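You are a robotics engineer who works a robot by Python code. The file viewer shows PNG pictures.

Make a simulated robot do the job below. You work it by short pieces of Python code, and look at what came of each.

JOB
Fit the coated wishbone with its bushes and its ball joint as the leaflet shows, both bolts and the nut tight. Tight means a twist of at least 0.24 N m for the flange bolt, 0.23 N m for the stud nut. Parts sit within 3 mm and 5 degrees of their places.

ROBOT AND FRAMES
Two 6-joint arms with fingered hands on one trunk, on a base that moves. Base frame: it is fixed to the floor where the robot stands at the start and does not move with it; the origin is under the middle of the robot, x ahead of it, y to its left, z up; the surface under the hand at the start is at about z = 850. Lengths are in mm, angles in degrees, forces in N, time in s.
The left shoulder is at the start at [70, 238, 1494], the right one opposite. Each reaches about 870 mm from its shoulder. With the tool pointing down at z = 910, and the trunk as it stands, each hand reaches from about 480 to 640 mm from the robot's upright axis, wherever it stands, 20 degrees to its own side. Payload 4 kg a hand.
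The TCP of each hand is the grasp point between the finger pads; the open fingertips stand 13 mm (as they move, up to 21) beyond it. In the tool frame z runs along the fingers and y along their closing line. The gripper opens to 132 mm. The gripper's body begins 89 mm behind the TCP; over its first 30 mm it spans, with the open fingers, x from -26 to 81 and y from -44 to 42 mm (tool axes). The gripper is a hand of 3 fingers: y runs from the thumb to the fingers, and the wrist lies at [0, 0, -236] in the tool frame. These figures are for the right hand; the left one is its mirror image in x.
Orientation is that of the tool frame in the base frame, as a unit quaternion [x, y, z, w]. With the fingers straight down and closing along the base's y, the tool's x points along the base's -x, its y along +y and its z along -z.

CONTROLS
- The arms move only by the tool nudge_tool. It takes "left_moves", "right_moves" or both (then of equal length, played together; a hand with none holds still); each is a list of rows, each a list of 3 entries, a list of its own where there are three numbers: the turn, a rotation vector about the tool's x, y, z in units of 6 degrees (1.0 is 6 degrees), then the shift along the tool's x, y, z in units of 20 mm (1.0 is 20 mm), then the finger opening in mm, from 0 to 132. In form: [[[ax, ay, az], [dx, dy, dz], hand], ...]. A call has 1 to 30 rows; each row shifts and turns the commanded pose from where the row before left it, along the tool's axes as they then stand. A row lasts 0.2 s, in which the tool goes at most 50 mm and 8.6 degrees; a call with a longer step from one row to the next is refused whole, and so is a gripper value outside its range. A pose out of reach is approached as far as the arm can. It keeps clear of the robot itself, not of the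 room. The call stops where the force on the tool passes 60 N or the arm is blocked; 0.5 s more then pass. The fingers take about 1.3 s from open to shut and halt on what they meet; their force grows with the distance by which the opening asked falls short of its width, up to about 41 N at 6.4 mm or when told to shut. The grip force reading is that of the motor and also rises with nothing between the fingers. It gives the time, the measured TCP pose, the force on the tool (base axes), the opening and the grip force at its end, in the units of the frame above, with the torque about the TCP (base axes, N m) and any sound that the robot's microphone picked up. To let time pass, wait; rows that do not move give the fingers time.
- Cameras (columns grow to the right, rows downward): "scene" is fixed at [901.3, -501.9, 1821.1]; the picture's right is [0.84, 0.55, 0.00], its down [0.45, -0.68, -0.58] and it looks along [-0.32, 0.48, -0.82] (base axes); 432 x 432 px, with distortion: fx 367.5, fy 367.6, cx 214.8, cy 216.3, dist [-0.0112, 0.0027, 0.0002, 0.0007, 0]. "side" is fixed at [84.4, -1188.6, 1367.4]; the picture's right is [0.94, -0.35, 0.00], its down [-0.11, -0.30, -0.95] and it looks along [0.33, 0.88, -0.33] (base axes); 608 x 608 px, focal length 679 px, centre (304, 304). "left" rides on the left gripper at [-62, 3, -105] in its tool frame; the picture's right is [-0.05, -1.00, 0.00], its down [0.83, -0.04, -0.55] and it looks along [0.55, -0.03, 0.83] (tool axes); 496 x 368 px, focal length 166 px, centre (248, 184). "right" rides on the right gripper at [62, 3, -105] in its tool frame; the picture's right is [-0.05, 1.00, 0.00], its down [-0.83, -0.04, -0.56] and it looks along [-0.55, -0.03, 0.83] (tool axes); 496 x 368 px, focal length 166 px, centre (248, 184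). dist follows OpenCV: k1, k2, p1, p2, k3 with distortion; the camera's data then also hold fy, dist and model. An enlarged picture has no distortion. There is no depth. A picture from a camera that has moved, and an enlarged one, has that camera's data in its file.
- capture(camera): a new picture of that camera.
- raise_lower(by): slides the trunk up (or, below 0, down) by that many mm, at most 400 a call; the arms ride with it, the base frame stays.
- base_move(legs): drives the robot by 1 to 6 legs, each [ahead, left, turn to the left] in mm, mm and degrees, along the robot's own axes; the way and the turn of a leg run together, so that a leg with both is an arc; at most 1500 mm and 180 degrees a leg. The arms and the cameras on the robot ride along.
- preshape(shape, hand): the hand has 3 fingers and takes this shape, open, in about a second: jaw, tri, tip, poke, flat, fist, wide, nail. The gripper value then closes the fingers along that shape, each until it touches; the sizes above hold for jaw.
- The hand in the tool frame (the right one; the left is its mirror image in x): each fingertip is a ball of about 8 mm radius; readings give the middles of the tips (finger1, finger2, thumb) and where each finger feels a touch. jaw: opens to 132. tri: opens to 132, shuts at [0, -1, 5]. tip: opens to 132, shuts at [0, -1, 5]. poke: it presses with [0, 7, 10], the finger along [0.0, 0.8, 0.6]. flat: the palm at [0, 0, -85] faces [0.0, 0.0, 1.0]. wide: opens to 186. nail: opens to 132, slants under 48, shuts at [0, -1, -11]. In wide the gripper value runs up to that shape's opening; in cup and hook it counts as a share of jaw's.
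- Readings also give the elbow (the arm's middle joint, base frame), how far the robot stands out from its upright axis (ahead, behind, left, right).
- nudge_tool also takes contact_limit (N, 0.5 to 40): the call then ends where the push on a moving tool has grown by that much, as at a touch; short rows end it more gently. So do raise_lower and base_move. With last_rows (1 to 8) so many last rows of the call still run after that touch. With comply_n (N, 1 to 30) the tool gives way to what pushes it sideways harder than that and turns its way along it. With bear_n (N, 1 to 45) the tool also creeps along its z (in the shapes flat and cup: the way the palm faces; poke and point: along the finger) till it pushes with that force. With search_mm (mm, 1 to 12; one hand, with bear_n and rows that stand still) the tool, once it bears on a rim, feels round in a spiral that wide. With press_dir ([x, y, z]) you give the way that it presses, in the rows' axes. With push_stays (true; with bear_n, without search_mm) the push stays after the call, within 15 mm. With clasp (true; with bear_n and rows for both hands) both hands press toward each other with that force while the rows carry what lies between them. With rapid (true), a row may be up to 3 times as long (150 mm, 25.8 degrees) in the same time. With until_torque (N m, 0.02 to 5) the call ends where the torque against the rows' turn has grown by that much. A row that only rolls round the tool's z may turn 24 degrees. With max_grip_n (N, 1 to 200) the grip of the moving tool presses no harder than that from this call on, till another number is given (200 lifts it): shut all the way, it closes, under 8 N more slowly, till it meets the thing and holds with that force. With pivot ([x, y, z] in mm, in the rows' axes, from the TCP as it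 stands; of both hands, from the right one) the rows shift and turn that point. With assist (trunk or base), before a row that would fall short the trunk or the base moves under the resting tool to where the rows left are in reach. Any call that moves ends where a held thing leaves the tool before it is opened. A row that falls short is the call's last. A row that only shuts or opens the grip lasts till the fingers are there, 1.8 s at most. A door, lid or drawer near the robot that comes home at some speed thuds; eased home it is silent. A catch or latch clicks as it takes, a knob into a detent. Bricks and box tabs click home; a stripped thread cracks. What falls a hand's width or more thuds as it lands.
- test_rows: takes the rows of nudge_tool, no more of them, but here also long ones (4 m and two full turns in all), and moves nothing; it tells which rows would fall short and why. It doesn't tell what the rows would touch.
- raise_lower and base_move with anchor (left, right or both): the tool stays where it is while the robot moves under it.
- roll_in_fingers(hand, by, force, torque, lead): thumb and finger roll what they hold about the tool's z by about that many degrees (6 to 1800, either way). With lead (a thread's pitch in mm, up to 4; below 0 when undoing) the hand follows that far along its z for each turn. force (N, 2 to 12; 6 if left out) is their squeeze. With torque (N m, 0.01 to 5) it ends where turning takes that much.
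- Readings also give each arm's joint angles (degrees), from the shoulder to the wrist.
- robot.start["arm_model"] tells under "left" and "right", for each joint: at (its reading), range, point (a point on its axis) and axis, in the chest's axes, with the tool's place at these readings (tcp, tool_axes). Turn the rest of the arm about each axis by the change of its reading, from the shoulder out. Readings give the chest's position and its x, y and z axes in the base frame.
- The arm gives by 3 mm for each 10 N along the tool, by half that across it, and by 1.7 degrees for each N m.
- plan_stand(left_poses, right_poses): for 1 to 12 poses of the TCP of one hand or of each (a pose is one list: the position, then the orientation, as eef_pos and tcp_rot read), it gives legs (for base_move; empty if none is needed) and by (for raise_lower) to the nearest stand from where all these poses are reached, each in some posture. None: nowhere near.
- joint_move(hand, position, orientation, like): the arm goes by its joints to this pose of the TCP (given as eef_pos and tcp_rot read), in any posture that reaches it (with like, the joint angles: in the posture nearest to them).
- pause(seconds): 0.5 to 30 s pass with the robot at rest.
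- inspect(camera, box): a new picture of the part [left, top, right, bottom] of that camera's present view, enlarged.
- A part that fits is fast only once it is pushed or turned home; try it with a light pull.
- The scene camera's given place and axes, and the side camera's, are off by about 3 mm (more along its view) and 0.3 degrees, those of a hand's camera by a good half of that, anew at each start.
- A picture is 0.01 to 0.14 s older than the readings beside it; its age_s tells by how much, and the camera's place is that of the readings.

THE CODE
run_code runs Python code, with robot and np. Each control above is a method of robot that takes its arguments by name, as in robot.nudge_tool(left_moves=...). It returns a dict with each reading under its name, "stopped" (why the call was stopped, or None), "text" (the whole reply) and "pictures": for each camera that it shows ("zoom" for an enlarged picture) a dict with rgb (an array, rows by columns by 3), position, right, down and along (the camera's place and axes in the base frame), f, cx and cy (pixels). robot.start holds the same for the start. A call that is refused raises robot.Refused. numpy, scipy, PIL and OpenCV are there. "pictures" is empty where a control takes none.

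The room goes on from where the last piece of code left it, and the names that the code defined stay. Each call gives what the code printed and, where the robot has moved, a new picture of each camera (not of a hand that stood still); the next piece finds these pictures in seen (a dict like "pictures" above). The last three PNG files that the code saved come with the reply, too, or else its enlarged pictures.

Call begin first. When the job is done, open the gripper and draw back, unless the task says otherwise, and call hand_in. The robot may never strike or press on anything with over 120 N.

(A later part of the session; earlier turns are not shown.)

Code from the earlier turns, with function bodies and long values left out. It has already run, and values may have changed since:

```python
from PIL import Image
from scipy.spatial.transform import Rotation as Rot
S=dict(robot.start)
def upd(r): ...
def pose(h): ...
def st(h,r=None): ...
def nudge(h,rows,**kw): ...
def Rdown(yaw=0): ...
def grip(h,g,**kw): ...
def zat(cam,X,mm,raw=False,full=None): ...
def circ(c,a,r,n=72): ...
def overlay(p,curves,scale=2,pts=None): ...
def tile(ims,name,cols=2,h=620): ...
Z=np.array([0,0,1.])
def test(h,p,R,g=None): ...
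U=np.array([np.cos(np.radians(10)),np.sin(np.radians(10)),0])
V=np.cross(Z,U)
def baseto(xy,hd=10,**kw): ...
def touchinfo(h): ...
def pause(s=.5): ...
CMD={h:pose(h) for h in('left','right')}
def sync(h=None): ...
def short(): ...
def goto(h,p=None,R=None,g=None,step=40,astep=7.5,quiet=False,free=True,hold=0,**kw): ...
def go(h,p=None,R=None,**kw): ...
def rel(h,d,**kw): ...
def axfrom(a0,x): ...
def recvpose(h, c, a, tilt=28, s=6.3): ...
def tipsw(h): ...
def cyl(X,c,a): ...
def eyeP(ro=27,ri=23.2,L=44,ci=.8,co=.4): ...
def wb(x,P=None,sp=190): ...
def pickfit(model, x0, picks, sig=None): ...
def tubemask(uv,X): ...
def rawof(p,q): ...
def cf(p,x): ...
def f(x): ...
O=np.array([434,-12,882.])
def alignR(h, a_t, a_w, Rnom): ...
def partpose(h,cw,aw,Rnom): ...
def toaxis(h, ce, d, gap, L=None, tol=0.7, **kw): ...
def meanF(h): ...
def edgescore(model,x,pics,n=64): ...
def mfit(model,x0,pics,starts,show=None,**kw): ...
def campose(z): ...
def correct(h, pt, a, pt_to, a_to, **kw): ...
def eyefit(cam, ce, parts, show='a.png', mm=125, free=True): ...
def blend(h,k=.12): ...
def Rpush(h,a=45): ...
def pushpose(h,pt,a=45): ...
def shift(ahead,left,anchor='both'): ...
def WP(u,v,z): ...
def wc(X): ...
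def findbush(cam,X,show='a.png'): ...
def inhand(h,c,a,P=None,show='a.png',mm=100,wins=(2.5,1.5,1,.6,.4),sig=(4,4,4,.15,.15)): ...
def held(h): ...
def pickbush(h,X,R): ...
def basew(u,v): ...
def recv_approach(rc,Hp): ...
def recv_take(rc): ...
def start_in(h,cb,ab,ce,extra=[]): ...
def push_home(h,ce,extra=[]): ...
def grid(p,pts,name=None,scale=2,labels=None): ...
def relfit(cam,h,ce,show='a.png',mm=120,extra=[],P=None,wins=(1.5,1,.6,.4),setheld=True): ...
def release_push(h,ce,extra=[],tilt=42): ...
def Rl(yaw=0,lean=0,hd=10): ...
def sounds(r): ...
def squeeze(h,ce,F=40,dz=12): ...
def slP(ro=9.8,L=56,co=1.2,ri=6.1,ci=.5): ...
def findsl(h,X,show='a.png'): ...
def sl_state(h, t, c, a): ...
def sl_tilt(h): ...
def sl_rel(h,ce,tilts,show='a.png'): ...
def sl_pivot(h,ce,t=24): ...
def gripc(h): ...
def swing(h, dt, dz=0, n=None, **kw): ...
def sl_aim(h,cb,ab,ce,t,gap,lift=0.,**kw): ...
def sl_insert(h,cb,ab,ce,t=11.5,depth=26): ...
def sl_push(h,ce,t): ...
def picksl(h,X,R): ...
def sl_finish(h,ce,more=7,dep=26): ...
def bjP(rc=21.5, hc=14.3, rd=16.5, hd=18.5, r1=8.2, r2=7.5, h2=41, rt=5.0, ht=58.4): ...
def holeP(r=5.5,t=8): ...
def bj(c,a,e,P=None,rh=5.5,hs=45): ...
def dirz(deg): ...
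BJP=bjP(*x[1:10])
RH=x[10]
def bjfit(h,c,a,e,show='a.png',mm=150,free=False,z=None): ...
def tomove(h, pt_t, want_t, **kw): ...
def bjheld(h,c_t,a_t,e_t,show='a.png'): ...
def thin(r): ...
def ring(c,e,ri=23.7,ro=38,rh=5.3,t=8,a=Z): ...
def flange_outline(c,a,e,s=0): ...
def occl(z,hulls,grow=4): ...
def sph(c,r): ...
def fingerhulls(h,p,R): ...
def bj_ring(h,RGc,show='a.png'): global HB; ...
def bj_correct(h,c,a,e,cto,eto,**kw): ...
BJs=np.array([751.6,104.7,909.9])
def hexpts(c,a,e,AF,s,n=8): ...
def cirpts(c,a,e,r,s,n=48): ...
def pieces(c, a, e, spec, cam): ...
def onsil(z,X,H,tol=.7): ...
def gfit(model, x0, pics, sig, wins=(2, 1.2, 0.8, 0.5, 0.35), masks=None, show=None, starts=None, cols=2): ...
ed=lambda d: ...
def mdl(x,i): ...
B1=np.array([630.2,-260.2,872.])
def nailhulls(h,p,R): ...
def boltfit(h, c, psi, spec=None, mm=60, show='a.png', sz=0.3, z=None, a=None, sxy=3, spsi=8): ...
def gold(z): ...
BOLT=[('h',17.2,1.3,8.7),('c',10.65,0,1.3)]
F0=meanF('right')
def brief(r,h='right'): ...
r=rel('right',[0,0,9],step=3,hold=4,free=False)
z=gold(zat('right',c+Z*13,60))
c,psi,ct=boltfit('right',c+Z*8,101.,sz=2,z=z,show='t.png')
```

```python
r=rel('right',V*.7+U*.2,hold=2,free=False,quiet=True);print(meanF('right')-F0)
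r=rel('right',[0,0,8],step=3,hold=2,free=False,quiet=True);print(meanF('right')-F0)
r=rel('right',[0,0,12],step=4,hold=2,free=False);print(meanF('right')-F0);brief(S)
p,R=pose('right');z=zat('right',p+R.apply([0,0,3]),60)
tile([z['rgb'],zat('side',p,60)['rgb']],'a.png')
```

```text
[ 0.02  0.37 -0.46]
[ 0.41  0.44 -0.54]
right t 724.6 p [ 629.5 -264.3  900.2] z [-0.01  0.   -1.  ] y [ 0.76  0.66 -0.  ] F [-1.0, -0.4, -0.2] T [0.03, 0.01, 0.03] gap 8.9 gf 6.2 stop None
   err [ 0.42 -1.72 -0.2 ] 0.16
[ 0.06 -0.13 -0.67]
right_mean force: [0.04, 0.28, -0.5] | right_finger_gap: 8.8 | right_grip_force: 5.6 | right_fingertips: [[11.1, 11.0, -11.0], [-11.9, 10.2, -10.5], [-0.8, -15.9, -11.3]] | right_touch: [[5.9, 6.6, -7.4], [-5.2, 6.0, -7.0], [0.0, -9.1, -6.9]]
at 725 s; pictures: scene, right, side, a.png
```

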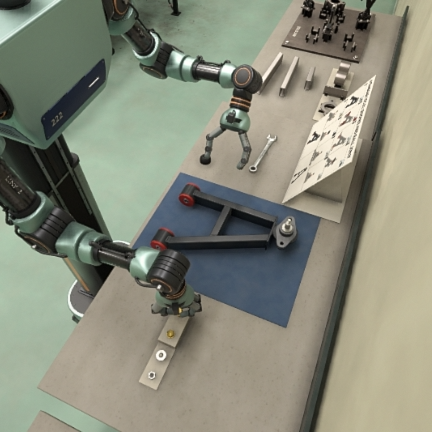

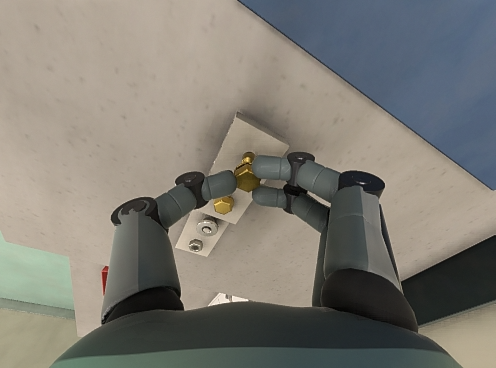

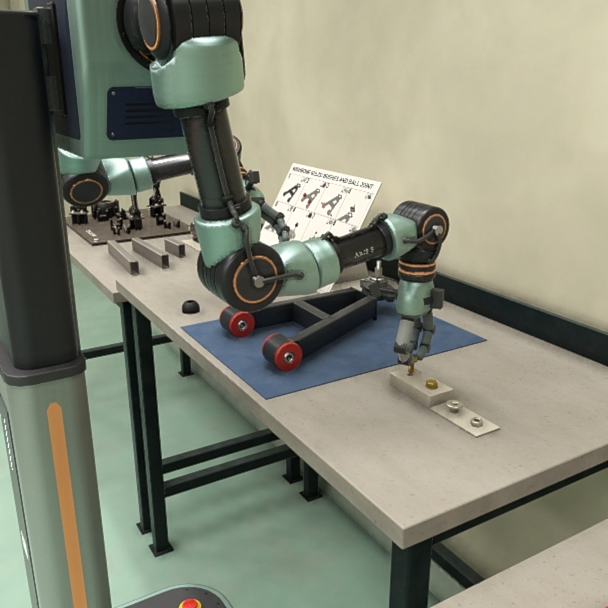

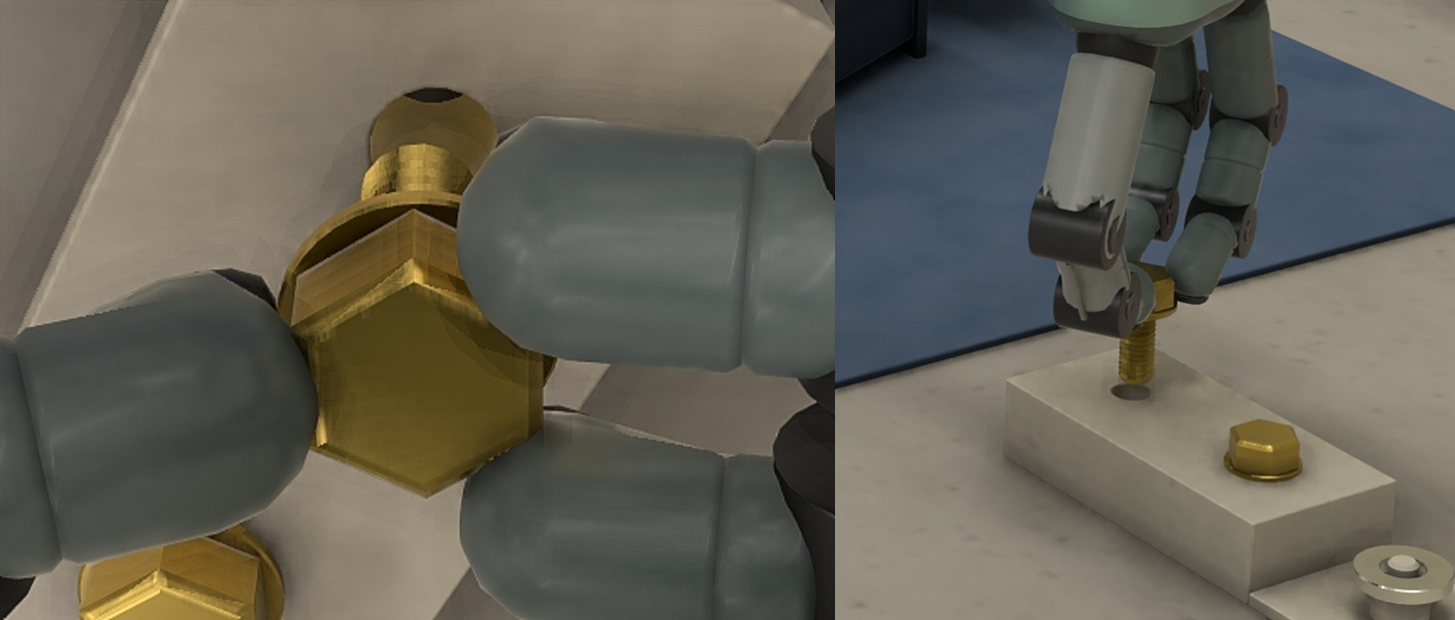

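```python
r=goto('right',CMD['right'][0]+[-.2,1.8,-2],free=False,quiet=True,max_grip_n=3)
r=goto('right',CMD['right'][0]+[0,0,-13],step=3,free=False,contact_limit=3);brief(r)
p,R=pose('right');z=zat('right',p+R.apply([0,0,3]),60);zs_=zat('side',p,60)
tile([z['rgb'],zs_['rgb']],'a.png')
```

```text
right t 727.1 p [ 628.2 -261.1  884.4] z [-0.01  0.   -1.  ] y [ 0.76  0.66 -0.  ] F [0.4, 0.5, -0.3] T [0.02, 0.01, -0.05] gap 8.3 gf 2.9 stop None
   err [-0.68 -0.32 -1.  ] 0.16
right_finger_gap: 8.3 | right_grip_force: 2.9 | right_fingertips: [[12.0, 11.8, -10.7], [-12.2, 10.6, -10.5], [-0.8, -15.9, -11.3]] | right_touch: [[5.9, 7.4, -9.7], [-5.6, 5.9, -6.5], [-0.4, -9.9, -7.3]] | right joints allow a turn about the tool's z of: [200.0, -140.0]
at 727 s; pictures: scene, right, side, a.png
```

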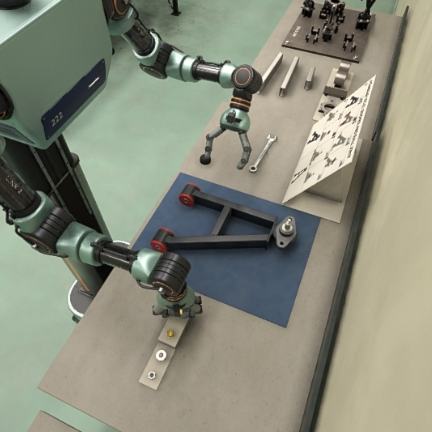

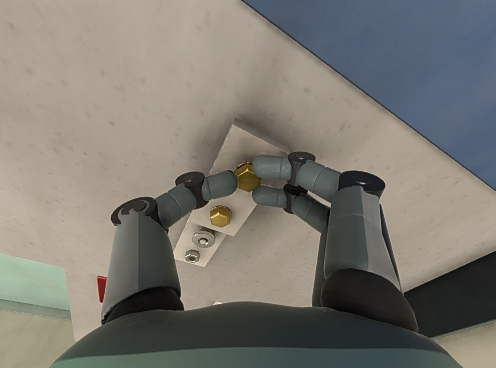

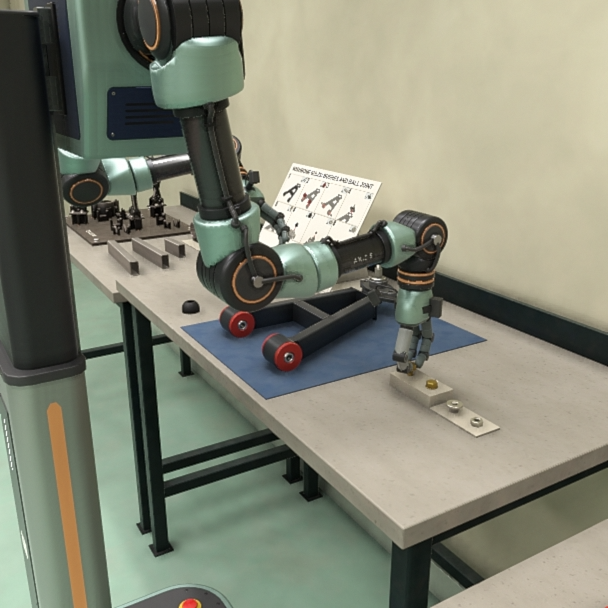

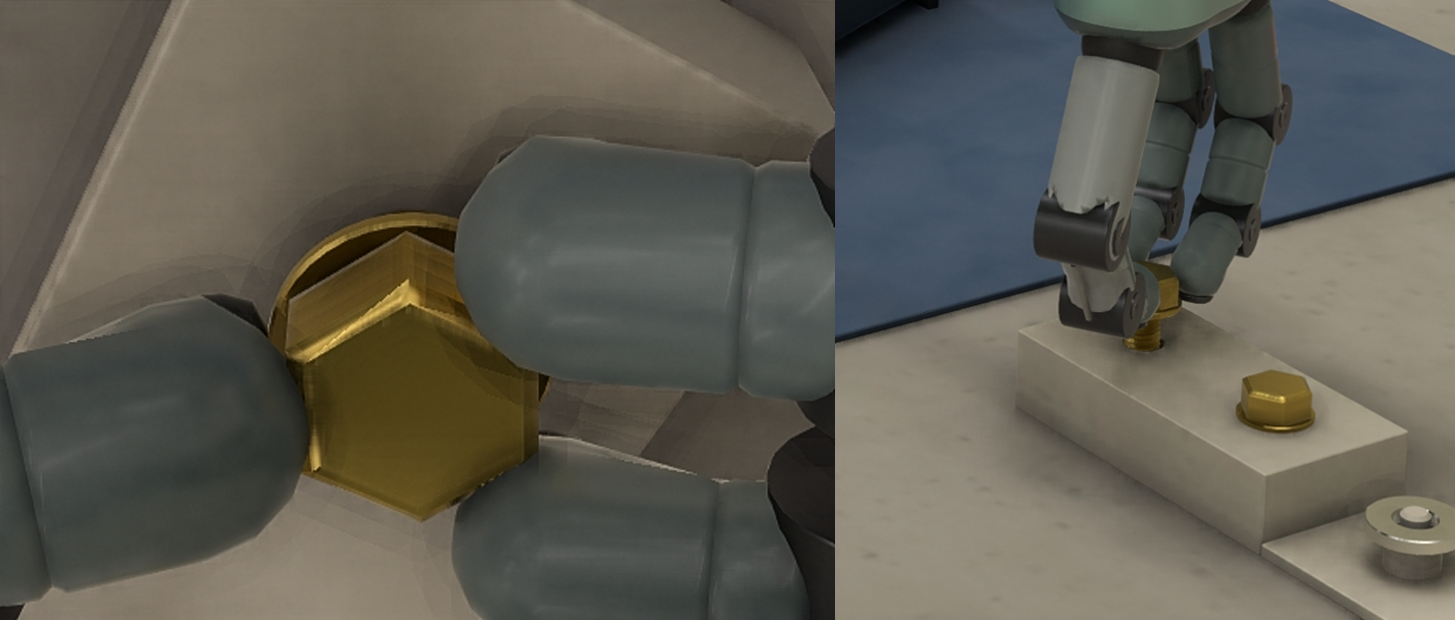

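```python
def boltin(h,c,a,e,L=20,show='a.png',mm=60,sig=(1.5,1.5,2,.06,.06,6),z=None,spec=None):
    # bolt in the hand, tool frame: c under-head centre, a towards the head, e a flat's normal
    p,R=pose(h);z=z or zat(h,p+R.apply(np.array(c)+np.array(a)*0),mm);p,R=campose(z);z=gold(z)
    cw=p+R.apply(c);aw=R.apply(a);ew=R.apply(e);spec=spec or BOLT+([('c',4.9,-L,0)] if L else [])
    def m(x,i):
        aa=axfrom(aw,x[3:5]);return x[:3],aa,Rot.from_rotvec(aw*np.radians(x[5])).apply(ew),spec
    x=gfit(m,np.r_[cw,0,0,0],[z],sig,wins=(1.8,1.1,.7,.45),masks=[occl(z,nailhulls(h,p,R),2)],show=show)
    cw,aw,ew,_=m(x,0);c=R.inv().apply(cw-p);a=R.inv().apply(aw);e=R.inv().apply(ew)
    print('t',S['clock'],'in hand',c,a.round(3),'flat',round(np.degrees(np.arctan2(e[1],e[0])),1),'gap',S[h+'_finger_gap'],'touch',S.get(h+'_touch'));return c,a,e,z
ch,ah,eh=np.array([.9,.4,-1.]),np.array([0,0,-1.]),np.array([0,1.,0])
for k in range(4):
    ch,ah,eh,z=boltin('right',ch,ah,eh,L=0,sig=(1.5,1.5,3,.02,.02,6))
    if k<3: pause(4)
print(meanF('right')-F0,S['right_fingertips'])
```

```text
score 0.89 [(0.03, 33)]
t 727.1 in hand [ 0.52  0.74 -0.43] [-0. -0. -1.] flat 89.9 gap 8.3 touch [[5.9, 7.4, -9.7], [-5.6, 5.9, -6.5], [-0.4, -9.9, -7.3]]
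score 0.85 [(0.03, 33)]
t 731.1 in hand [ 0.53  0.75 -0.42] [ 0. -0. -1.] flat 89.7 gap 8.3 touch [[5.8, 7.9, -10.1], [-6.4, 5.5, -7.2], [-0.2, -8.9, -5.9]]
score 0.85 [(0.05, 32)]
t 735.1 in hand [ 0.54  0.87 -0.41] [ 0.  0. -1.] flat 89.3 gap 8.3 touch [[4.9, 8.3, -9.7], [-5.6, 6.2, -6.6], [0.0, -9.0, -5.6]]
score 0.86 [(0.03, 32)]
t 739.1 in hand [ 0.52  0.86 -0.39] [ 0.  0. -1.] flat 89.2 gap 8.3 touch [[6.4, 7.5, -10.4], [-5.6, 5.5, -6.4], [-0.2, -9.4, -6.1]]
[ 0.06 -0.17 -0.01] [[11.6, 12.4, -9.5], [-12.2, 10.6, -10.5], [-0.8, -15.9, -11.3]]
at 740 s; pictures: scene, side, a.png
```

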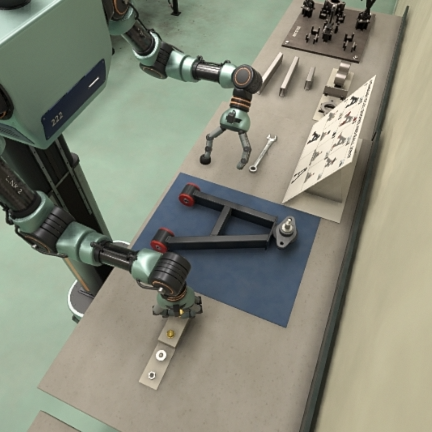

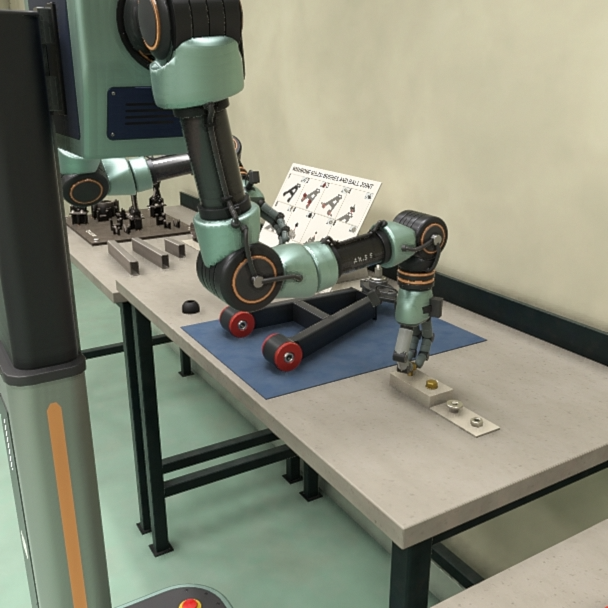

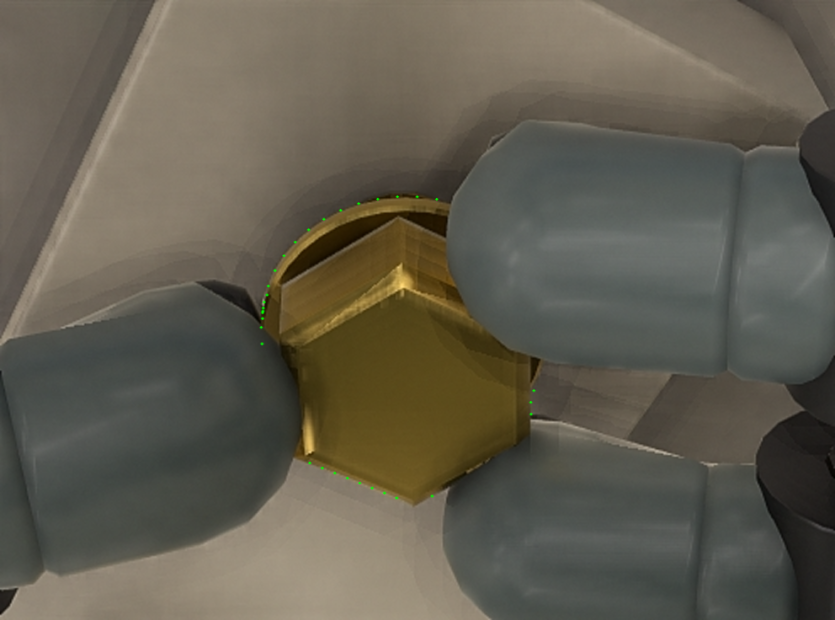

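```python
rel('right',[0,0,20],step=5,hold=2,free=False,quiet=True)
ch,ah,eh,z=boltin('right',ch,ah,eh,L=20)
upd(robot.preshape(shape='nail',hand='left'));grip('left',18)
p0,R0=pose('left');t0=S['clock']
try:
    r=upd(robot.roll_in_fingers(hand='left',by=60,force=3));brief(r,'left');print(S['clock']-t0,(R0.inv()*pose('left')[1]).as_rotvec(degrees=True),S['left_joint angles'])
except robot.Refused as e: print('refused',e)
ch,ah,eh,z=boltin('right',ch,ah,eh,L=20)
```

```text
score 0.8 [(0.04, 51)]
t 740.9 in hand [0.03 0.67 0.31] [-0.    0.04 -1.  ] flat 90.2 gap 8.3 touch [[5.4, 8.2, -10.0], [-6.0, 6.6, -7.0], [0.2, -8.6, -5.8]]
left_mean force: [-0.1, 0.1, 0.05] | left_finger_gap: 0.0 | left_grip_force: 2.4 | left_fingertips: [[-11.8, 3.9, -11.4], [11.6, 4.0, -10.5], [0.3, -6.4, -12.9]] | fingers rolled: 0.0 | strokes: 0 | stopped: the jaws are shut, and hold nothing
3.199999999999932 [0. 0. 0.] [-4.0, 34.3, 0.0, 106.9, 79.2, -90.8, 13.4]
score 0.82 [(0.04, 51)]
t 747.8 in hand [-0.13  0.66  0.55] [-0.01  0.04 -1.  ] flat 90.4 gap 8.3 touch [[6.2, 8.0, -9.6], [-6.4, 6.2, -6.8], [0.2, -8.6, -6.1]]
at 748 s; pictures: scene, right, left, side, a.png
```

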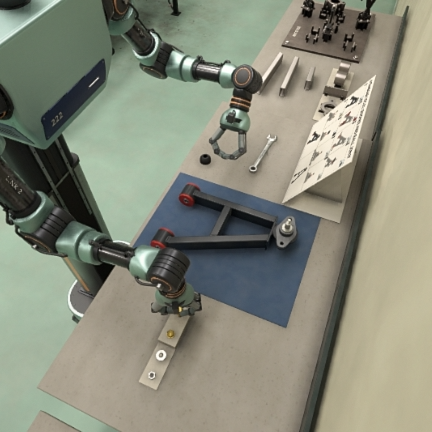

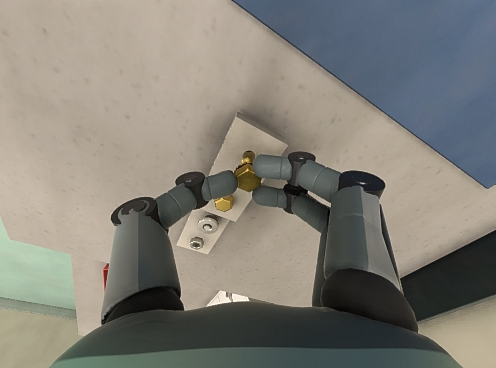

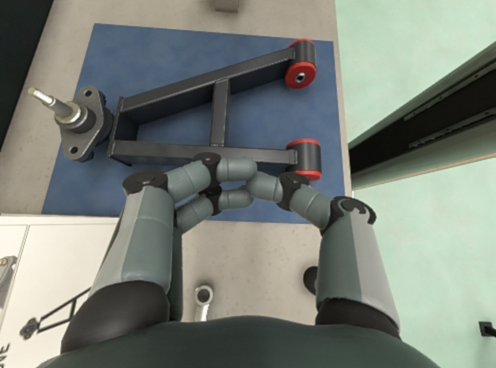

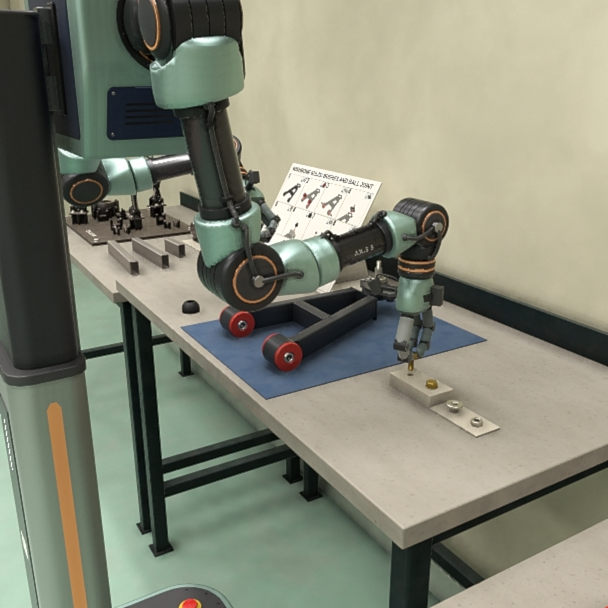

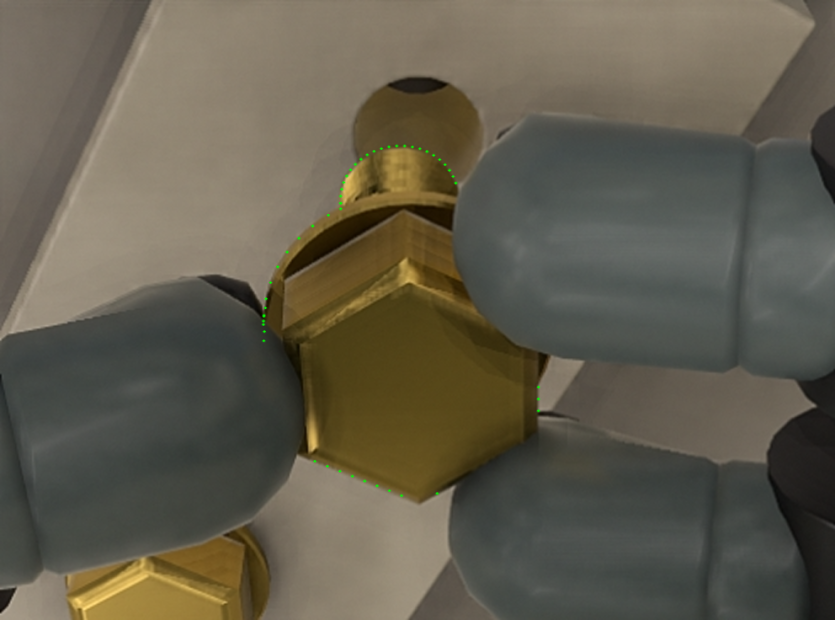

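```python
grip('left',60)
sync('left')
go('right',CMD['right'][0]*[1,1,0]+[0,0,975],Rdown(-80),step=20,astep=5,quiet=True)
zs_=zat('side',pose('right')[0]-Z*5,60)
b=O-280*U-30*V
baseto(b,40);pause();sync()
st('right');st('left');print(S['right_joint angles'])
ch,ah,eh,z=boltin('right',ch,ah,eh,L=20,show='t.png')
tile([np.array(Image.open('t.png')),zs_['rgb']],'a.png')
HN=BJs-45*V;HF=BJs+45*V
for H_ in (HN,HF,BJs):
    for yaw in(-35,-80,-125): print(test('right',H_+Z*5,Rdown(yaw))[0],end=' ')
```

```text
base [163.3, -86.7, 39.5] None [162.6, -85.6, 1425.0]
right t 753.7 p [647.4  20.9 972.5] z [ 0.  0. -1.] y [0.78 0.63 0.  ] F [-0.3, 0.0, -0.1] T [-0.02, 0.0, 0.03] gap 8.3 gf 3.3 stop None
left t 753.7 p [ 329.   329.3 1022. ] z [ 0.44 -0.56 -0.71] y [ 0.78  0.62 -0.01] F [-0.5, 0.3, 1.1] T [-0.03, -0.04, 0.0] gap 59.3 gf 0.1 stop None
[7.5, -3.2, 0.0, 106.0, -3.5, -113.0, -0.6]
score 0.93 [(0.05, 44)]
t 753.7 in hand [-0.59  0.78  1.17] [-0.    0.04 -1.  ] flat 90.7 gap 8.3 touch [[5.9, 7.3, -10.0], [-5.7, 5.8, -7.5], [-0.2, -8.2, -6.3]]
True True True True True True True True True
at 754 s; pictures: scene, right, left, side, t.png, a.png
```

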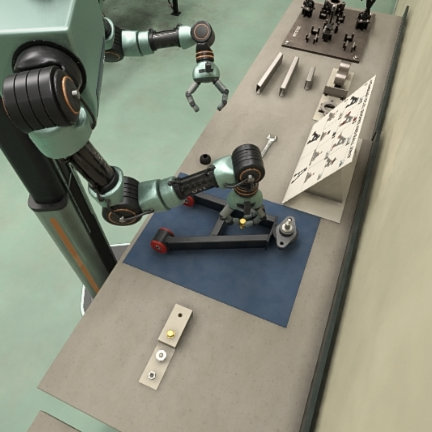

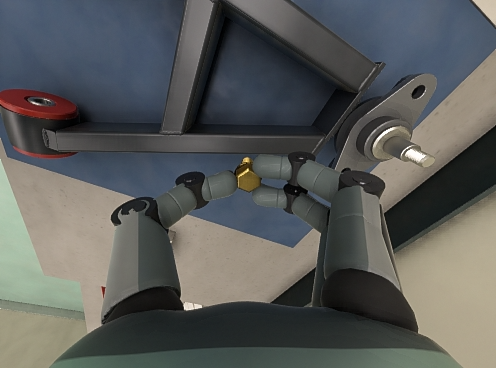

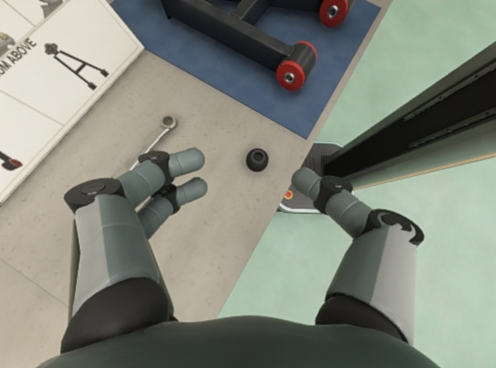

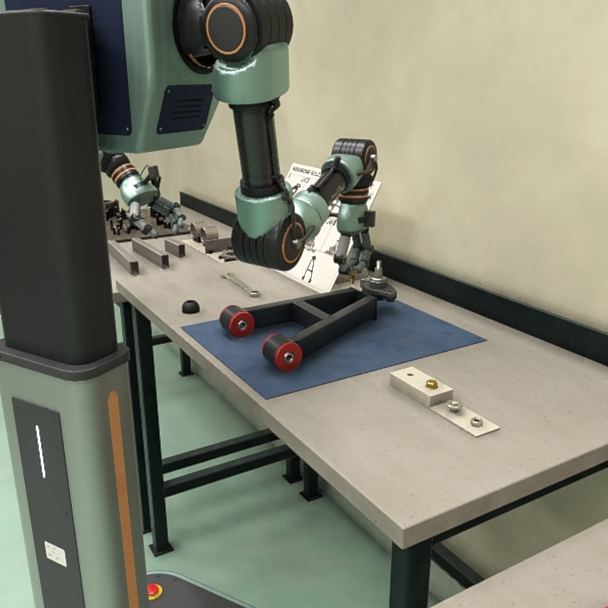

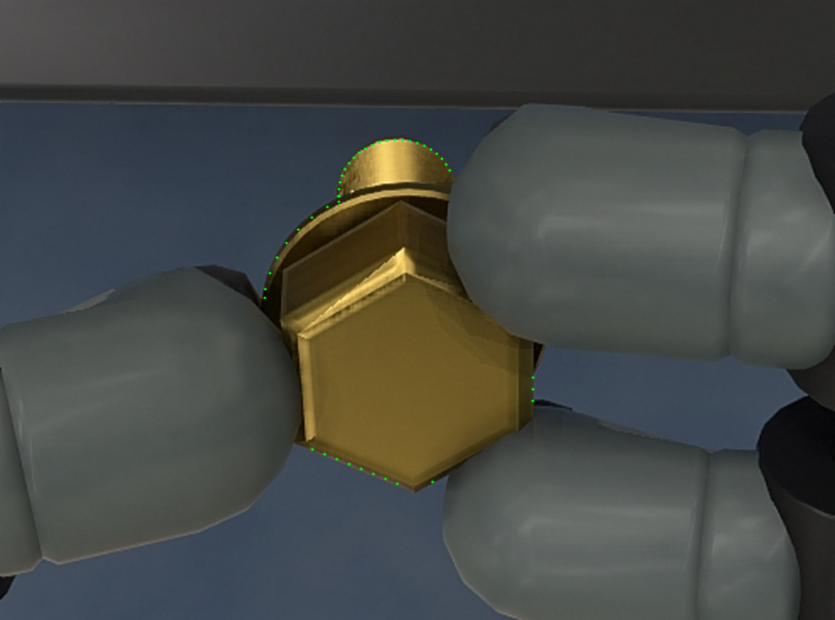

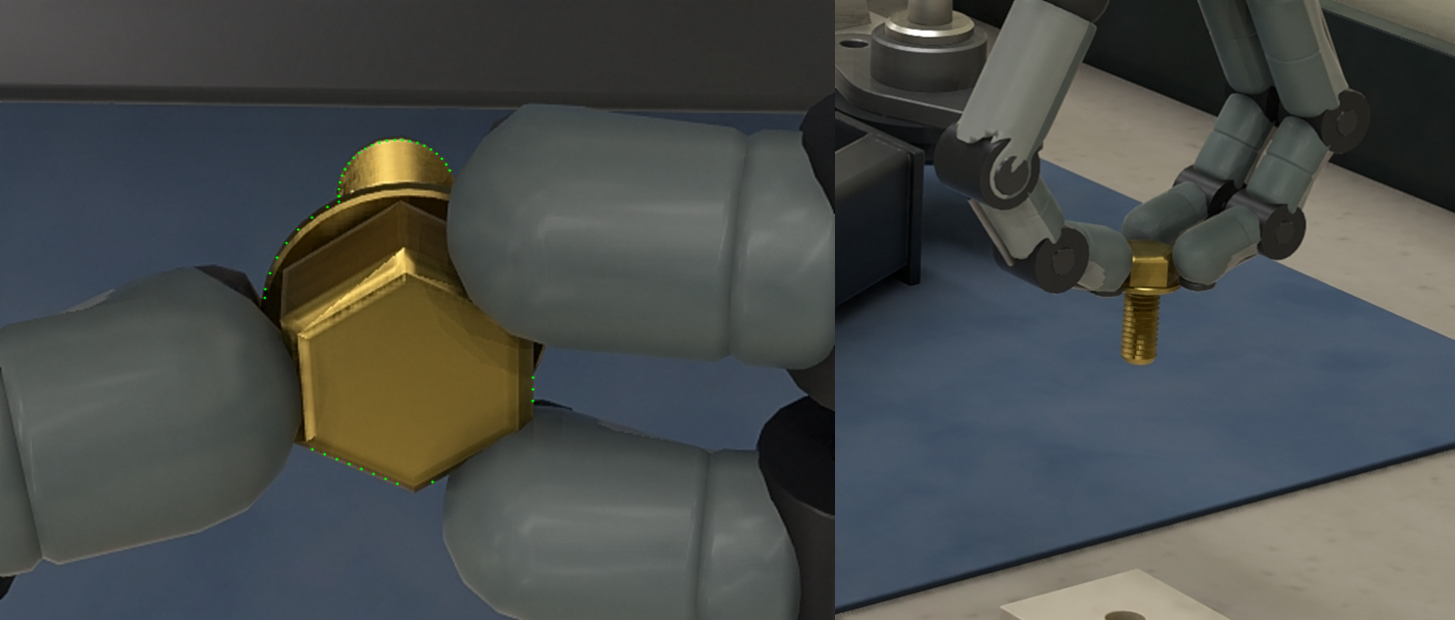

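```python
Rh=Rdown(-80)
go('right',HN+Z*68,Rh,step=20,astep=5,quiet=True)
go('right',HN+Z*34,Rh,step=10,hold=2)
z=zat('right',HN+Z*10,80)
p,R=campose(z)
im=overlay(z,[circ(HN,Z,5.5,36),circ(HF,Z,5.5,36),circ(BJs+Z*16.7,Z,21)])
tile([im,zat('side',HN+Z*15,60)['rgb'],zat('scene',HN+Z*15,60)['rgb']],'a.png')
```

```text
right t 756.6 p [759.4  60.3 944.5] z [-0. -0. -1.] y [ 0.98  0.18 -0.  ] F [-0.3, -0.5, 0.1] T [-0.01, 0.0, -0.02] gap 8.3 gf 3.1 stop None
   err [-0.01 -0.08  0.6 ] 0.21
at 757 s; pictures: scene, right, side, a.png
```

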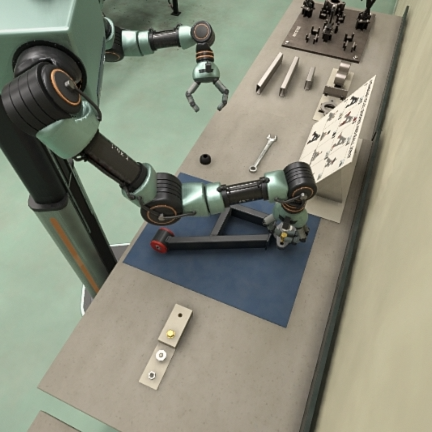

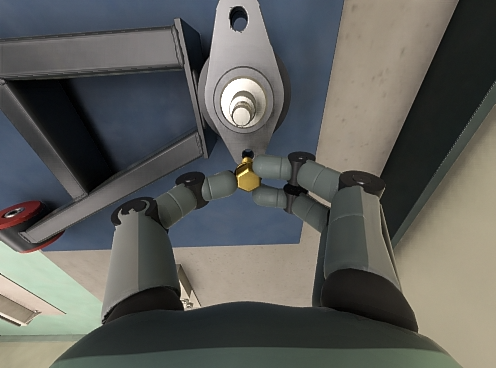

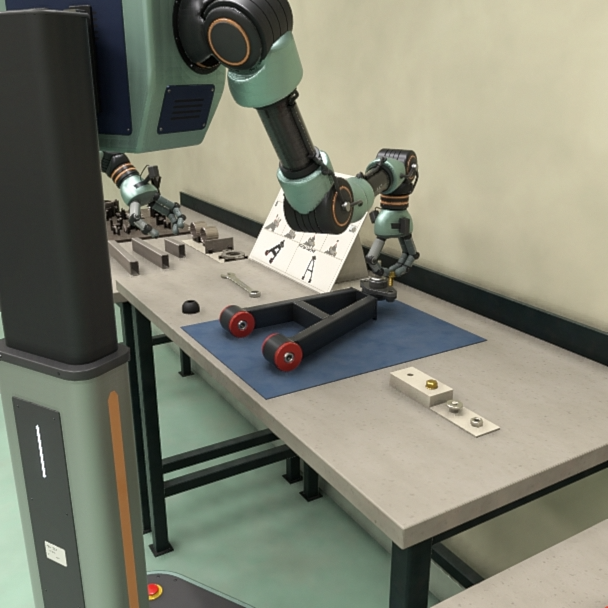

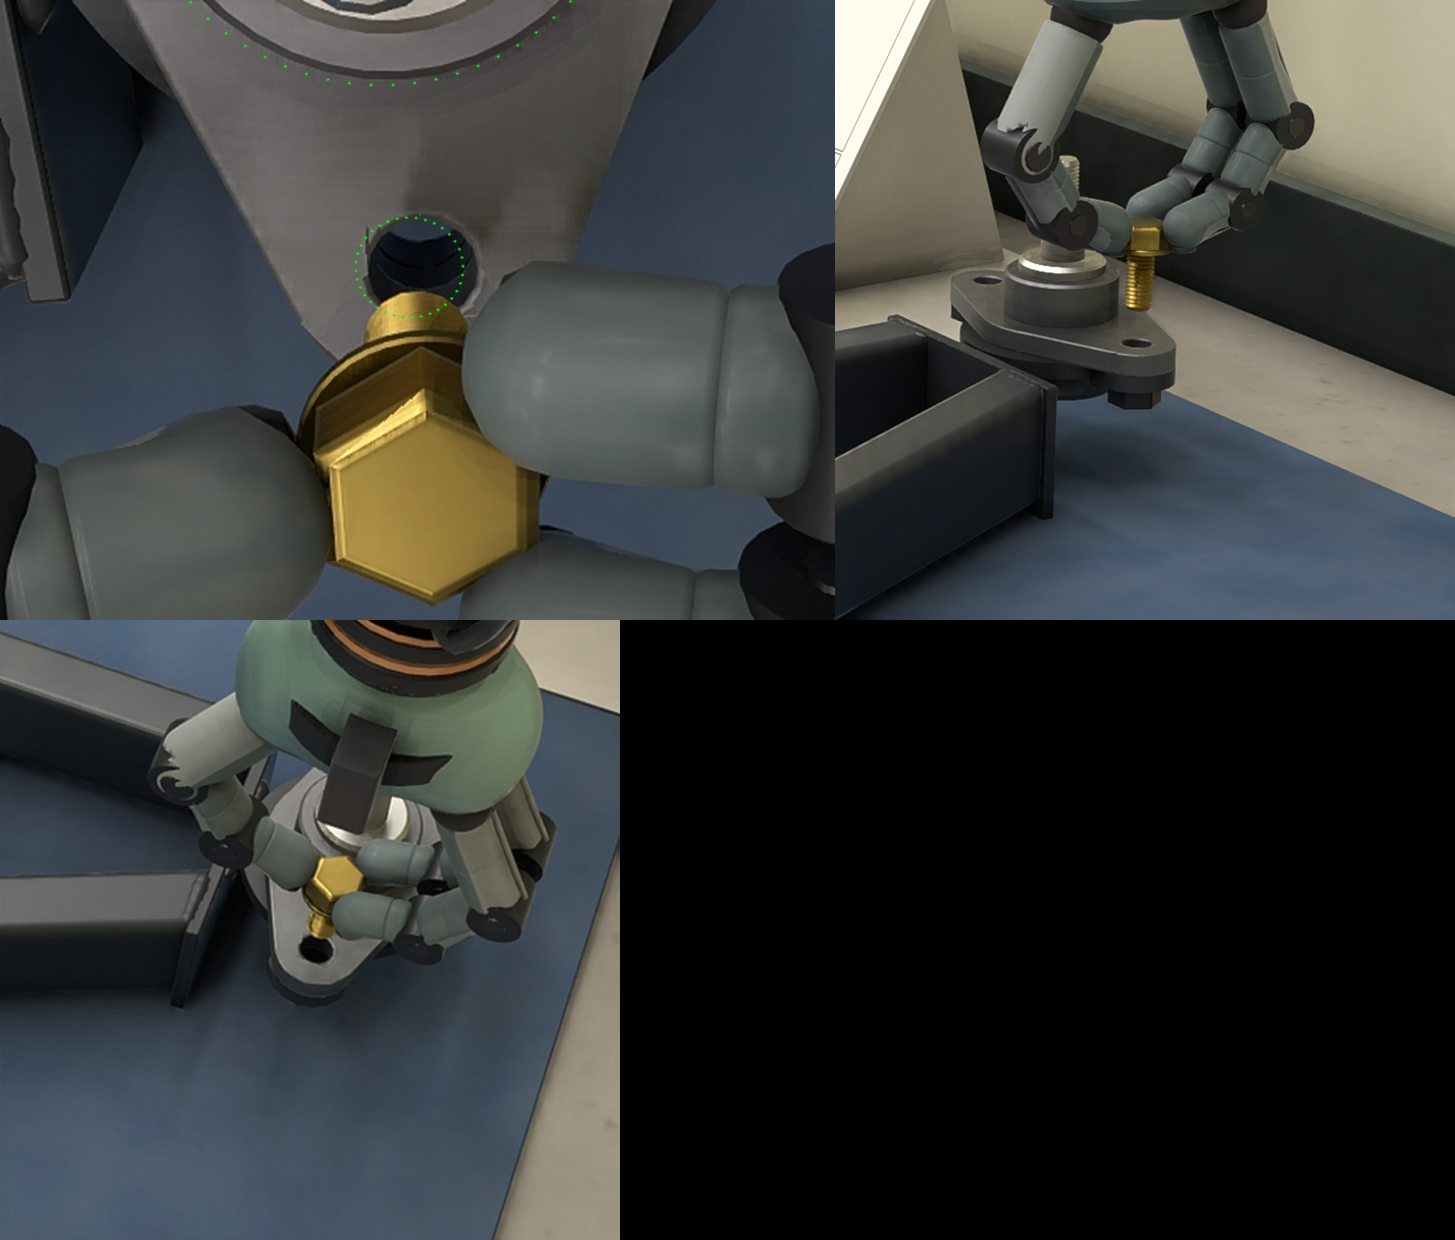

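```python
print(BJP,RH)
def holefit(h,Hc,z,r=5.65,show=None,extra=[]):
    p,R=campose(z);hl=nailhulls(h,p,R)+extra;mk=occl(z,hl,3)
    x=gfit(lambda x,i:(np.array([x[0],x[1],Hc[2]]),Z,U,[('c',x[2],-.01,0)]),[Hc[0],Hc[1],r],[z],[3,3,.25],wins=(1.8,1.1,.7,.45),masks=[mk],starts=[np.r_[i,j,0] for i,j in((0,0),(1.2,0),(-1.2,0),(0,1.2),(0,-1.2))],show=show)
    c=np.array([x[0],x[1],Hc[2]]);ct=R.inv().apply(c-p);print('hole',c,'r',round(x[2],2),'tool',ct);return c,ct
def bolthull(z,c,a,e,L=21):
    p,R=campose(z);return pieces(p+R.apply(c),R.apply(a),R.apply(e),BOLT+[('c',5,-L,0)],np.array(z['position']))[2]
z=zat('right',HN+Z*15,60)
ch,ah,eh,_=boltin('right',np.array([.3,.8,0]),ah,eh,L=21,z=z,sig=(1.5,1.5,.5,.06,.06,6),show='t.png');i1=np.array(Image.open('t.png'))
c,ct=holefit('right',HN,z,show='t.png',extra=bolthull(z,ch,ah,eh))
tip=ch-21*ah;print('tip',tip)
tile([i1,np.array(Image.open('t.png'))],'a.png')
```

```text
[(0, -8), (np.float64(20.964592930900725), -8), (np.float64(20.964592930900725), 0), (np.float64(20.964592930900725), np.float64(15.943568127182424)), (np.float64(20.164592930900724), np.float64(16.743568127182424)), (np.float64(15.98178793869597), np.float64(16.743568127182424)), (np.float64(15.98178793869597), np.float64(20.218213120826395)), (np.float64(14.681787938695969), np.float64(21.518213120826395)), (np.float64(8.09116860155034), np.float64(21.518213120826395)), (np.float64(7.487800418115081), np.float64(42.892858360635955)), (np.float64(6.787800418115081), np.float64(43.59285836063596)), (np.float64(5.131076888663796), np.float64(43.59285836063596)), (np.float64(5.131076888663796), np.float64(57.920430931271014)), (np.float64(3.931076888663796), np.float64(59.12043093127102)), (0, np.float64(59.12043093127102))] 5.823054286091969
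score 0.84 [(0.04, 48)]
t 756.6 in hand [0.15 1.05 0.05] [ 0.02  0.05 -1.  ] flat 91.1 gap 8.3 touch [[5.6, 7.4, -8.4], [-5.9, 6.0, -7.4], [0.5, -9.1, -5.6]]
score 0.87 [(0.05, 70)]
hole [760.87  60.19 909.9 ] r 5.59 tool [ 0.04  0.56 35.51]
tip [-0.27 -0.03 21.02]
at 757 s; pictures: t.png, a.png
```

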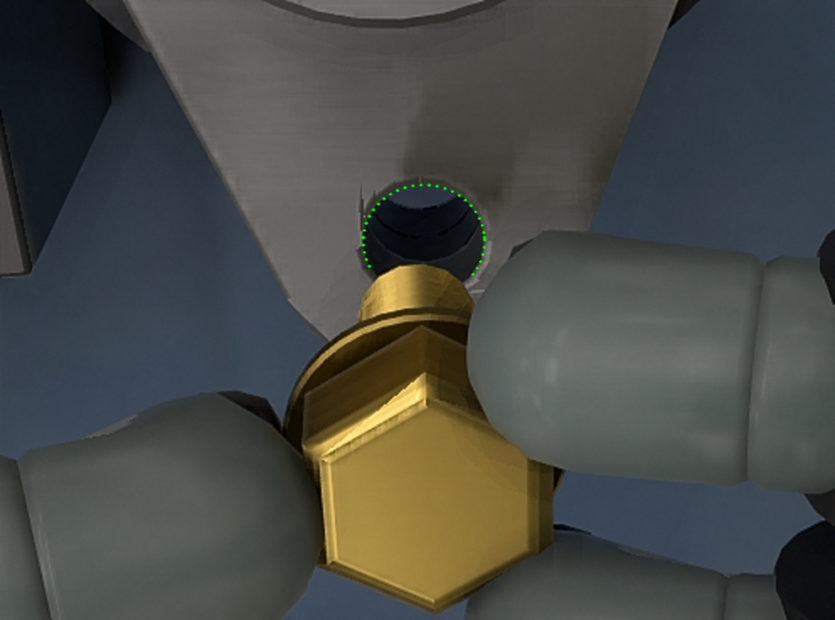

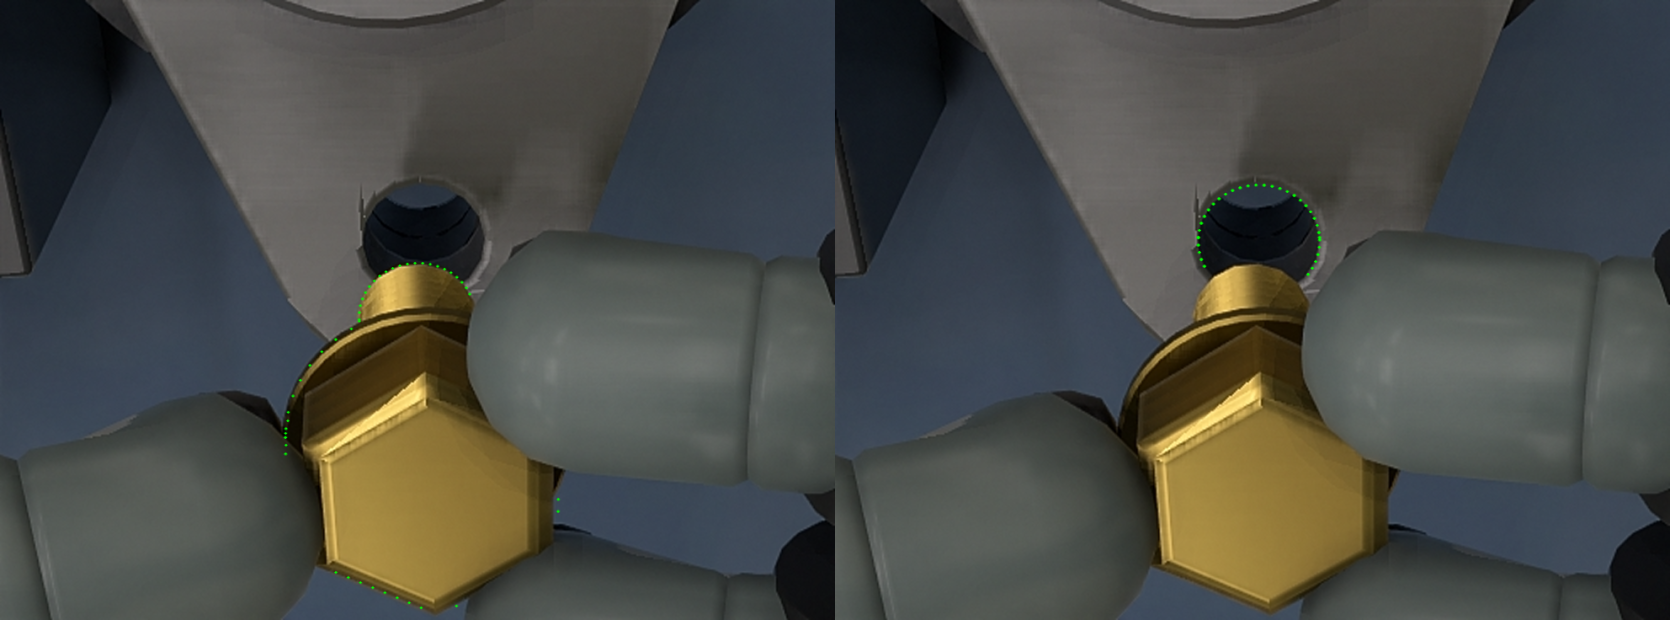

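```python
tomove('right',ct,[tip[0],tip[1],tip[2]+3],hold=2,step=5)
z=zat('right',HN+Z*15,60)
ch,ah,eh,_=boltin('right',ch,ah,eh,L=21,z=z,sig=(1.5,1.5,.5,.06,.06,6),show='t.png');i1=np.array(Image.open('t.png'))
tile([i1,zat('side',HN+Z*10,60)['rgb'],zat('scene',HN+Z*10,60)['rgb']],'a.png');F0=meanF('right');print(F0)
```

```text
score 0.78 [(0.04, 52)]
t 757.7 in hand [0.16 0.97 0.1 ] [ 0.02  0.05 -1.  ] flat 91.1 gap 8.3 touch [[6.5, 8.5, -8.6], [-5.6, 5.8, -7.3], [-0.6, -9.1, -6.4]]
[-0.19 -0.26 -0.09]
at 758 s; pictures: scene, right, side, t.png, a.png
```

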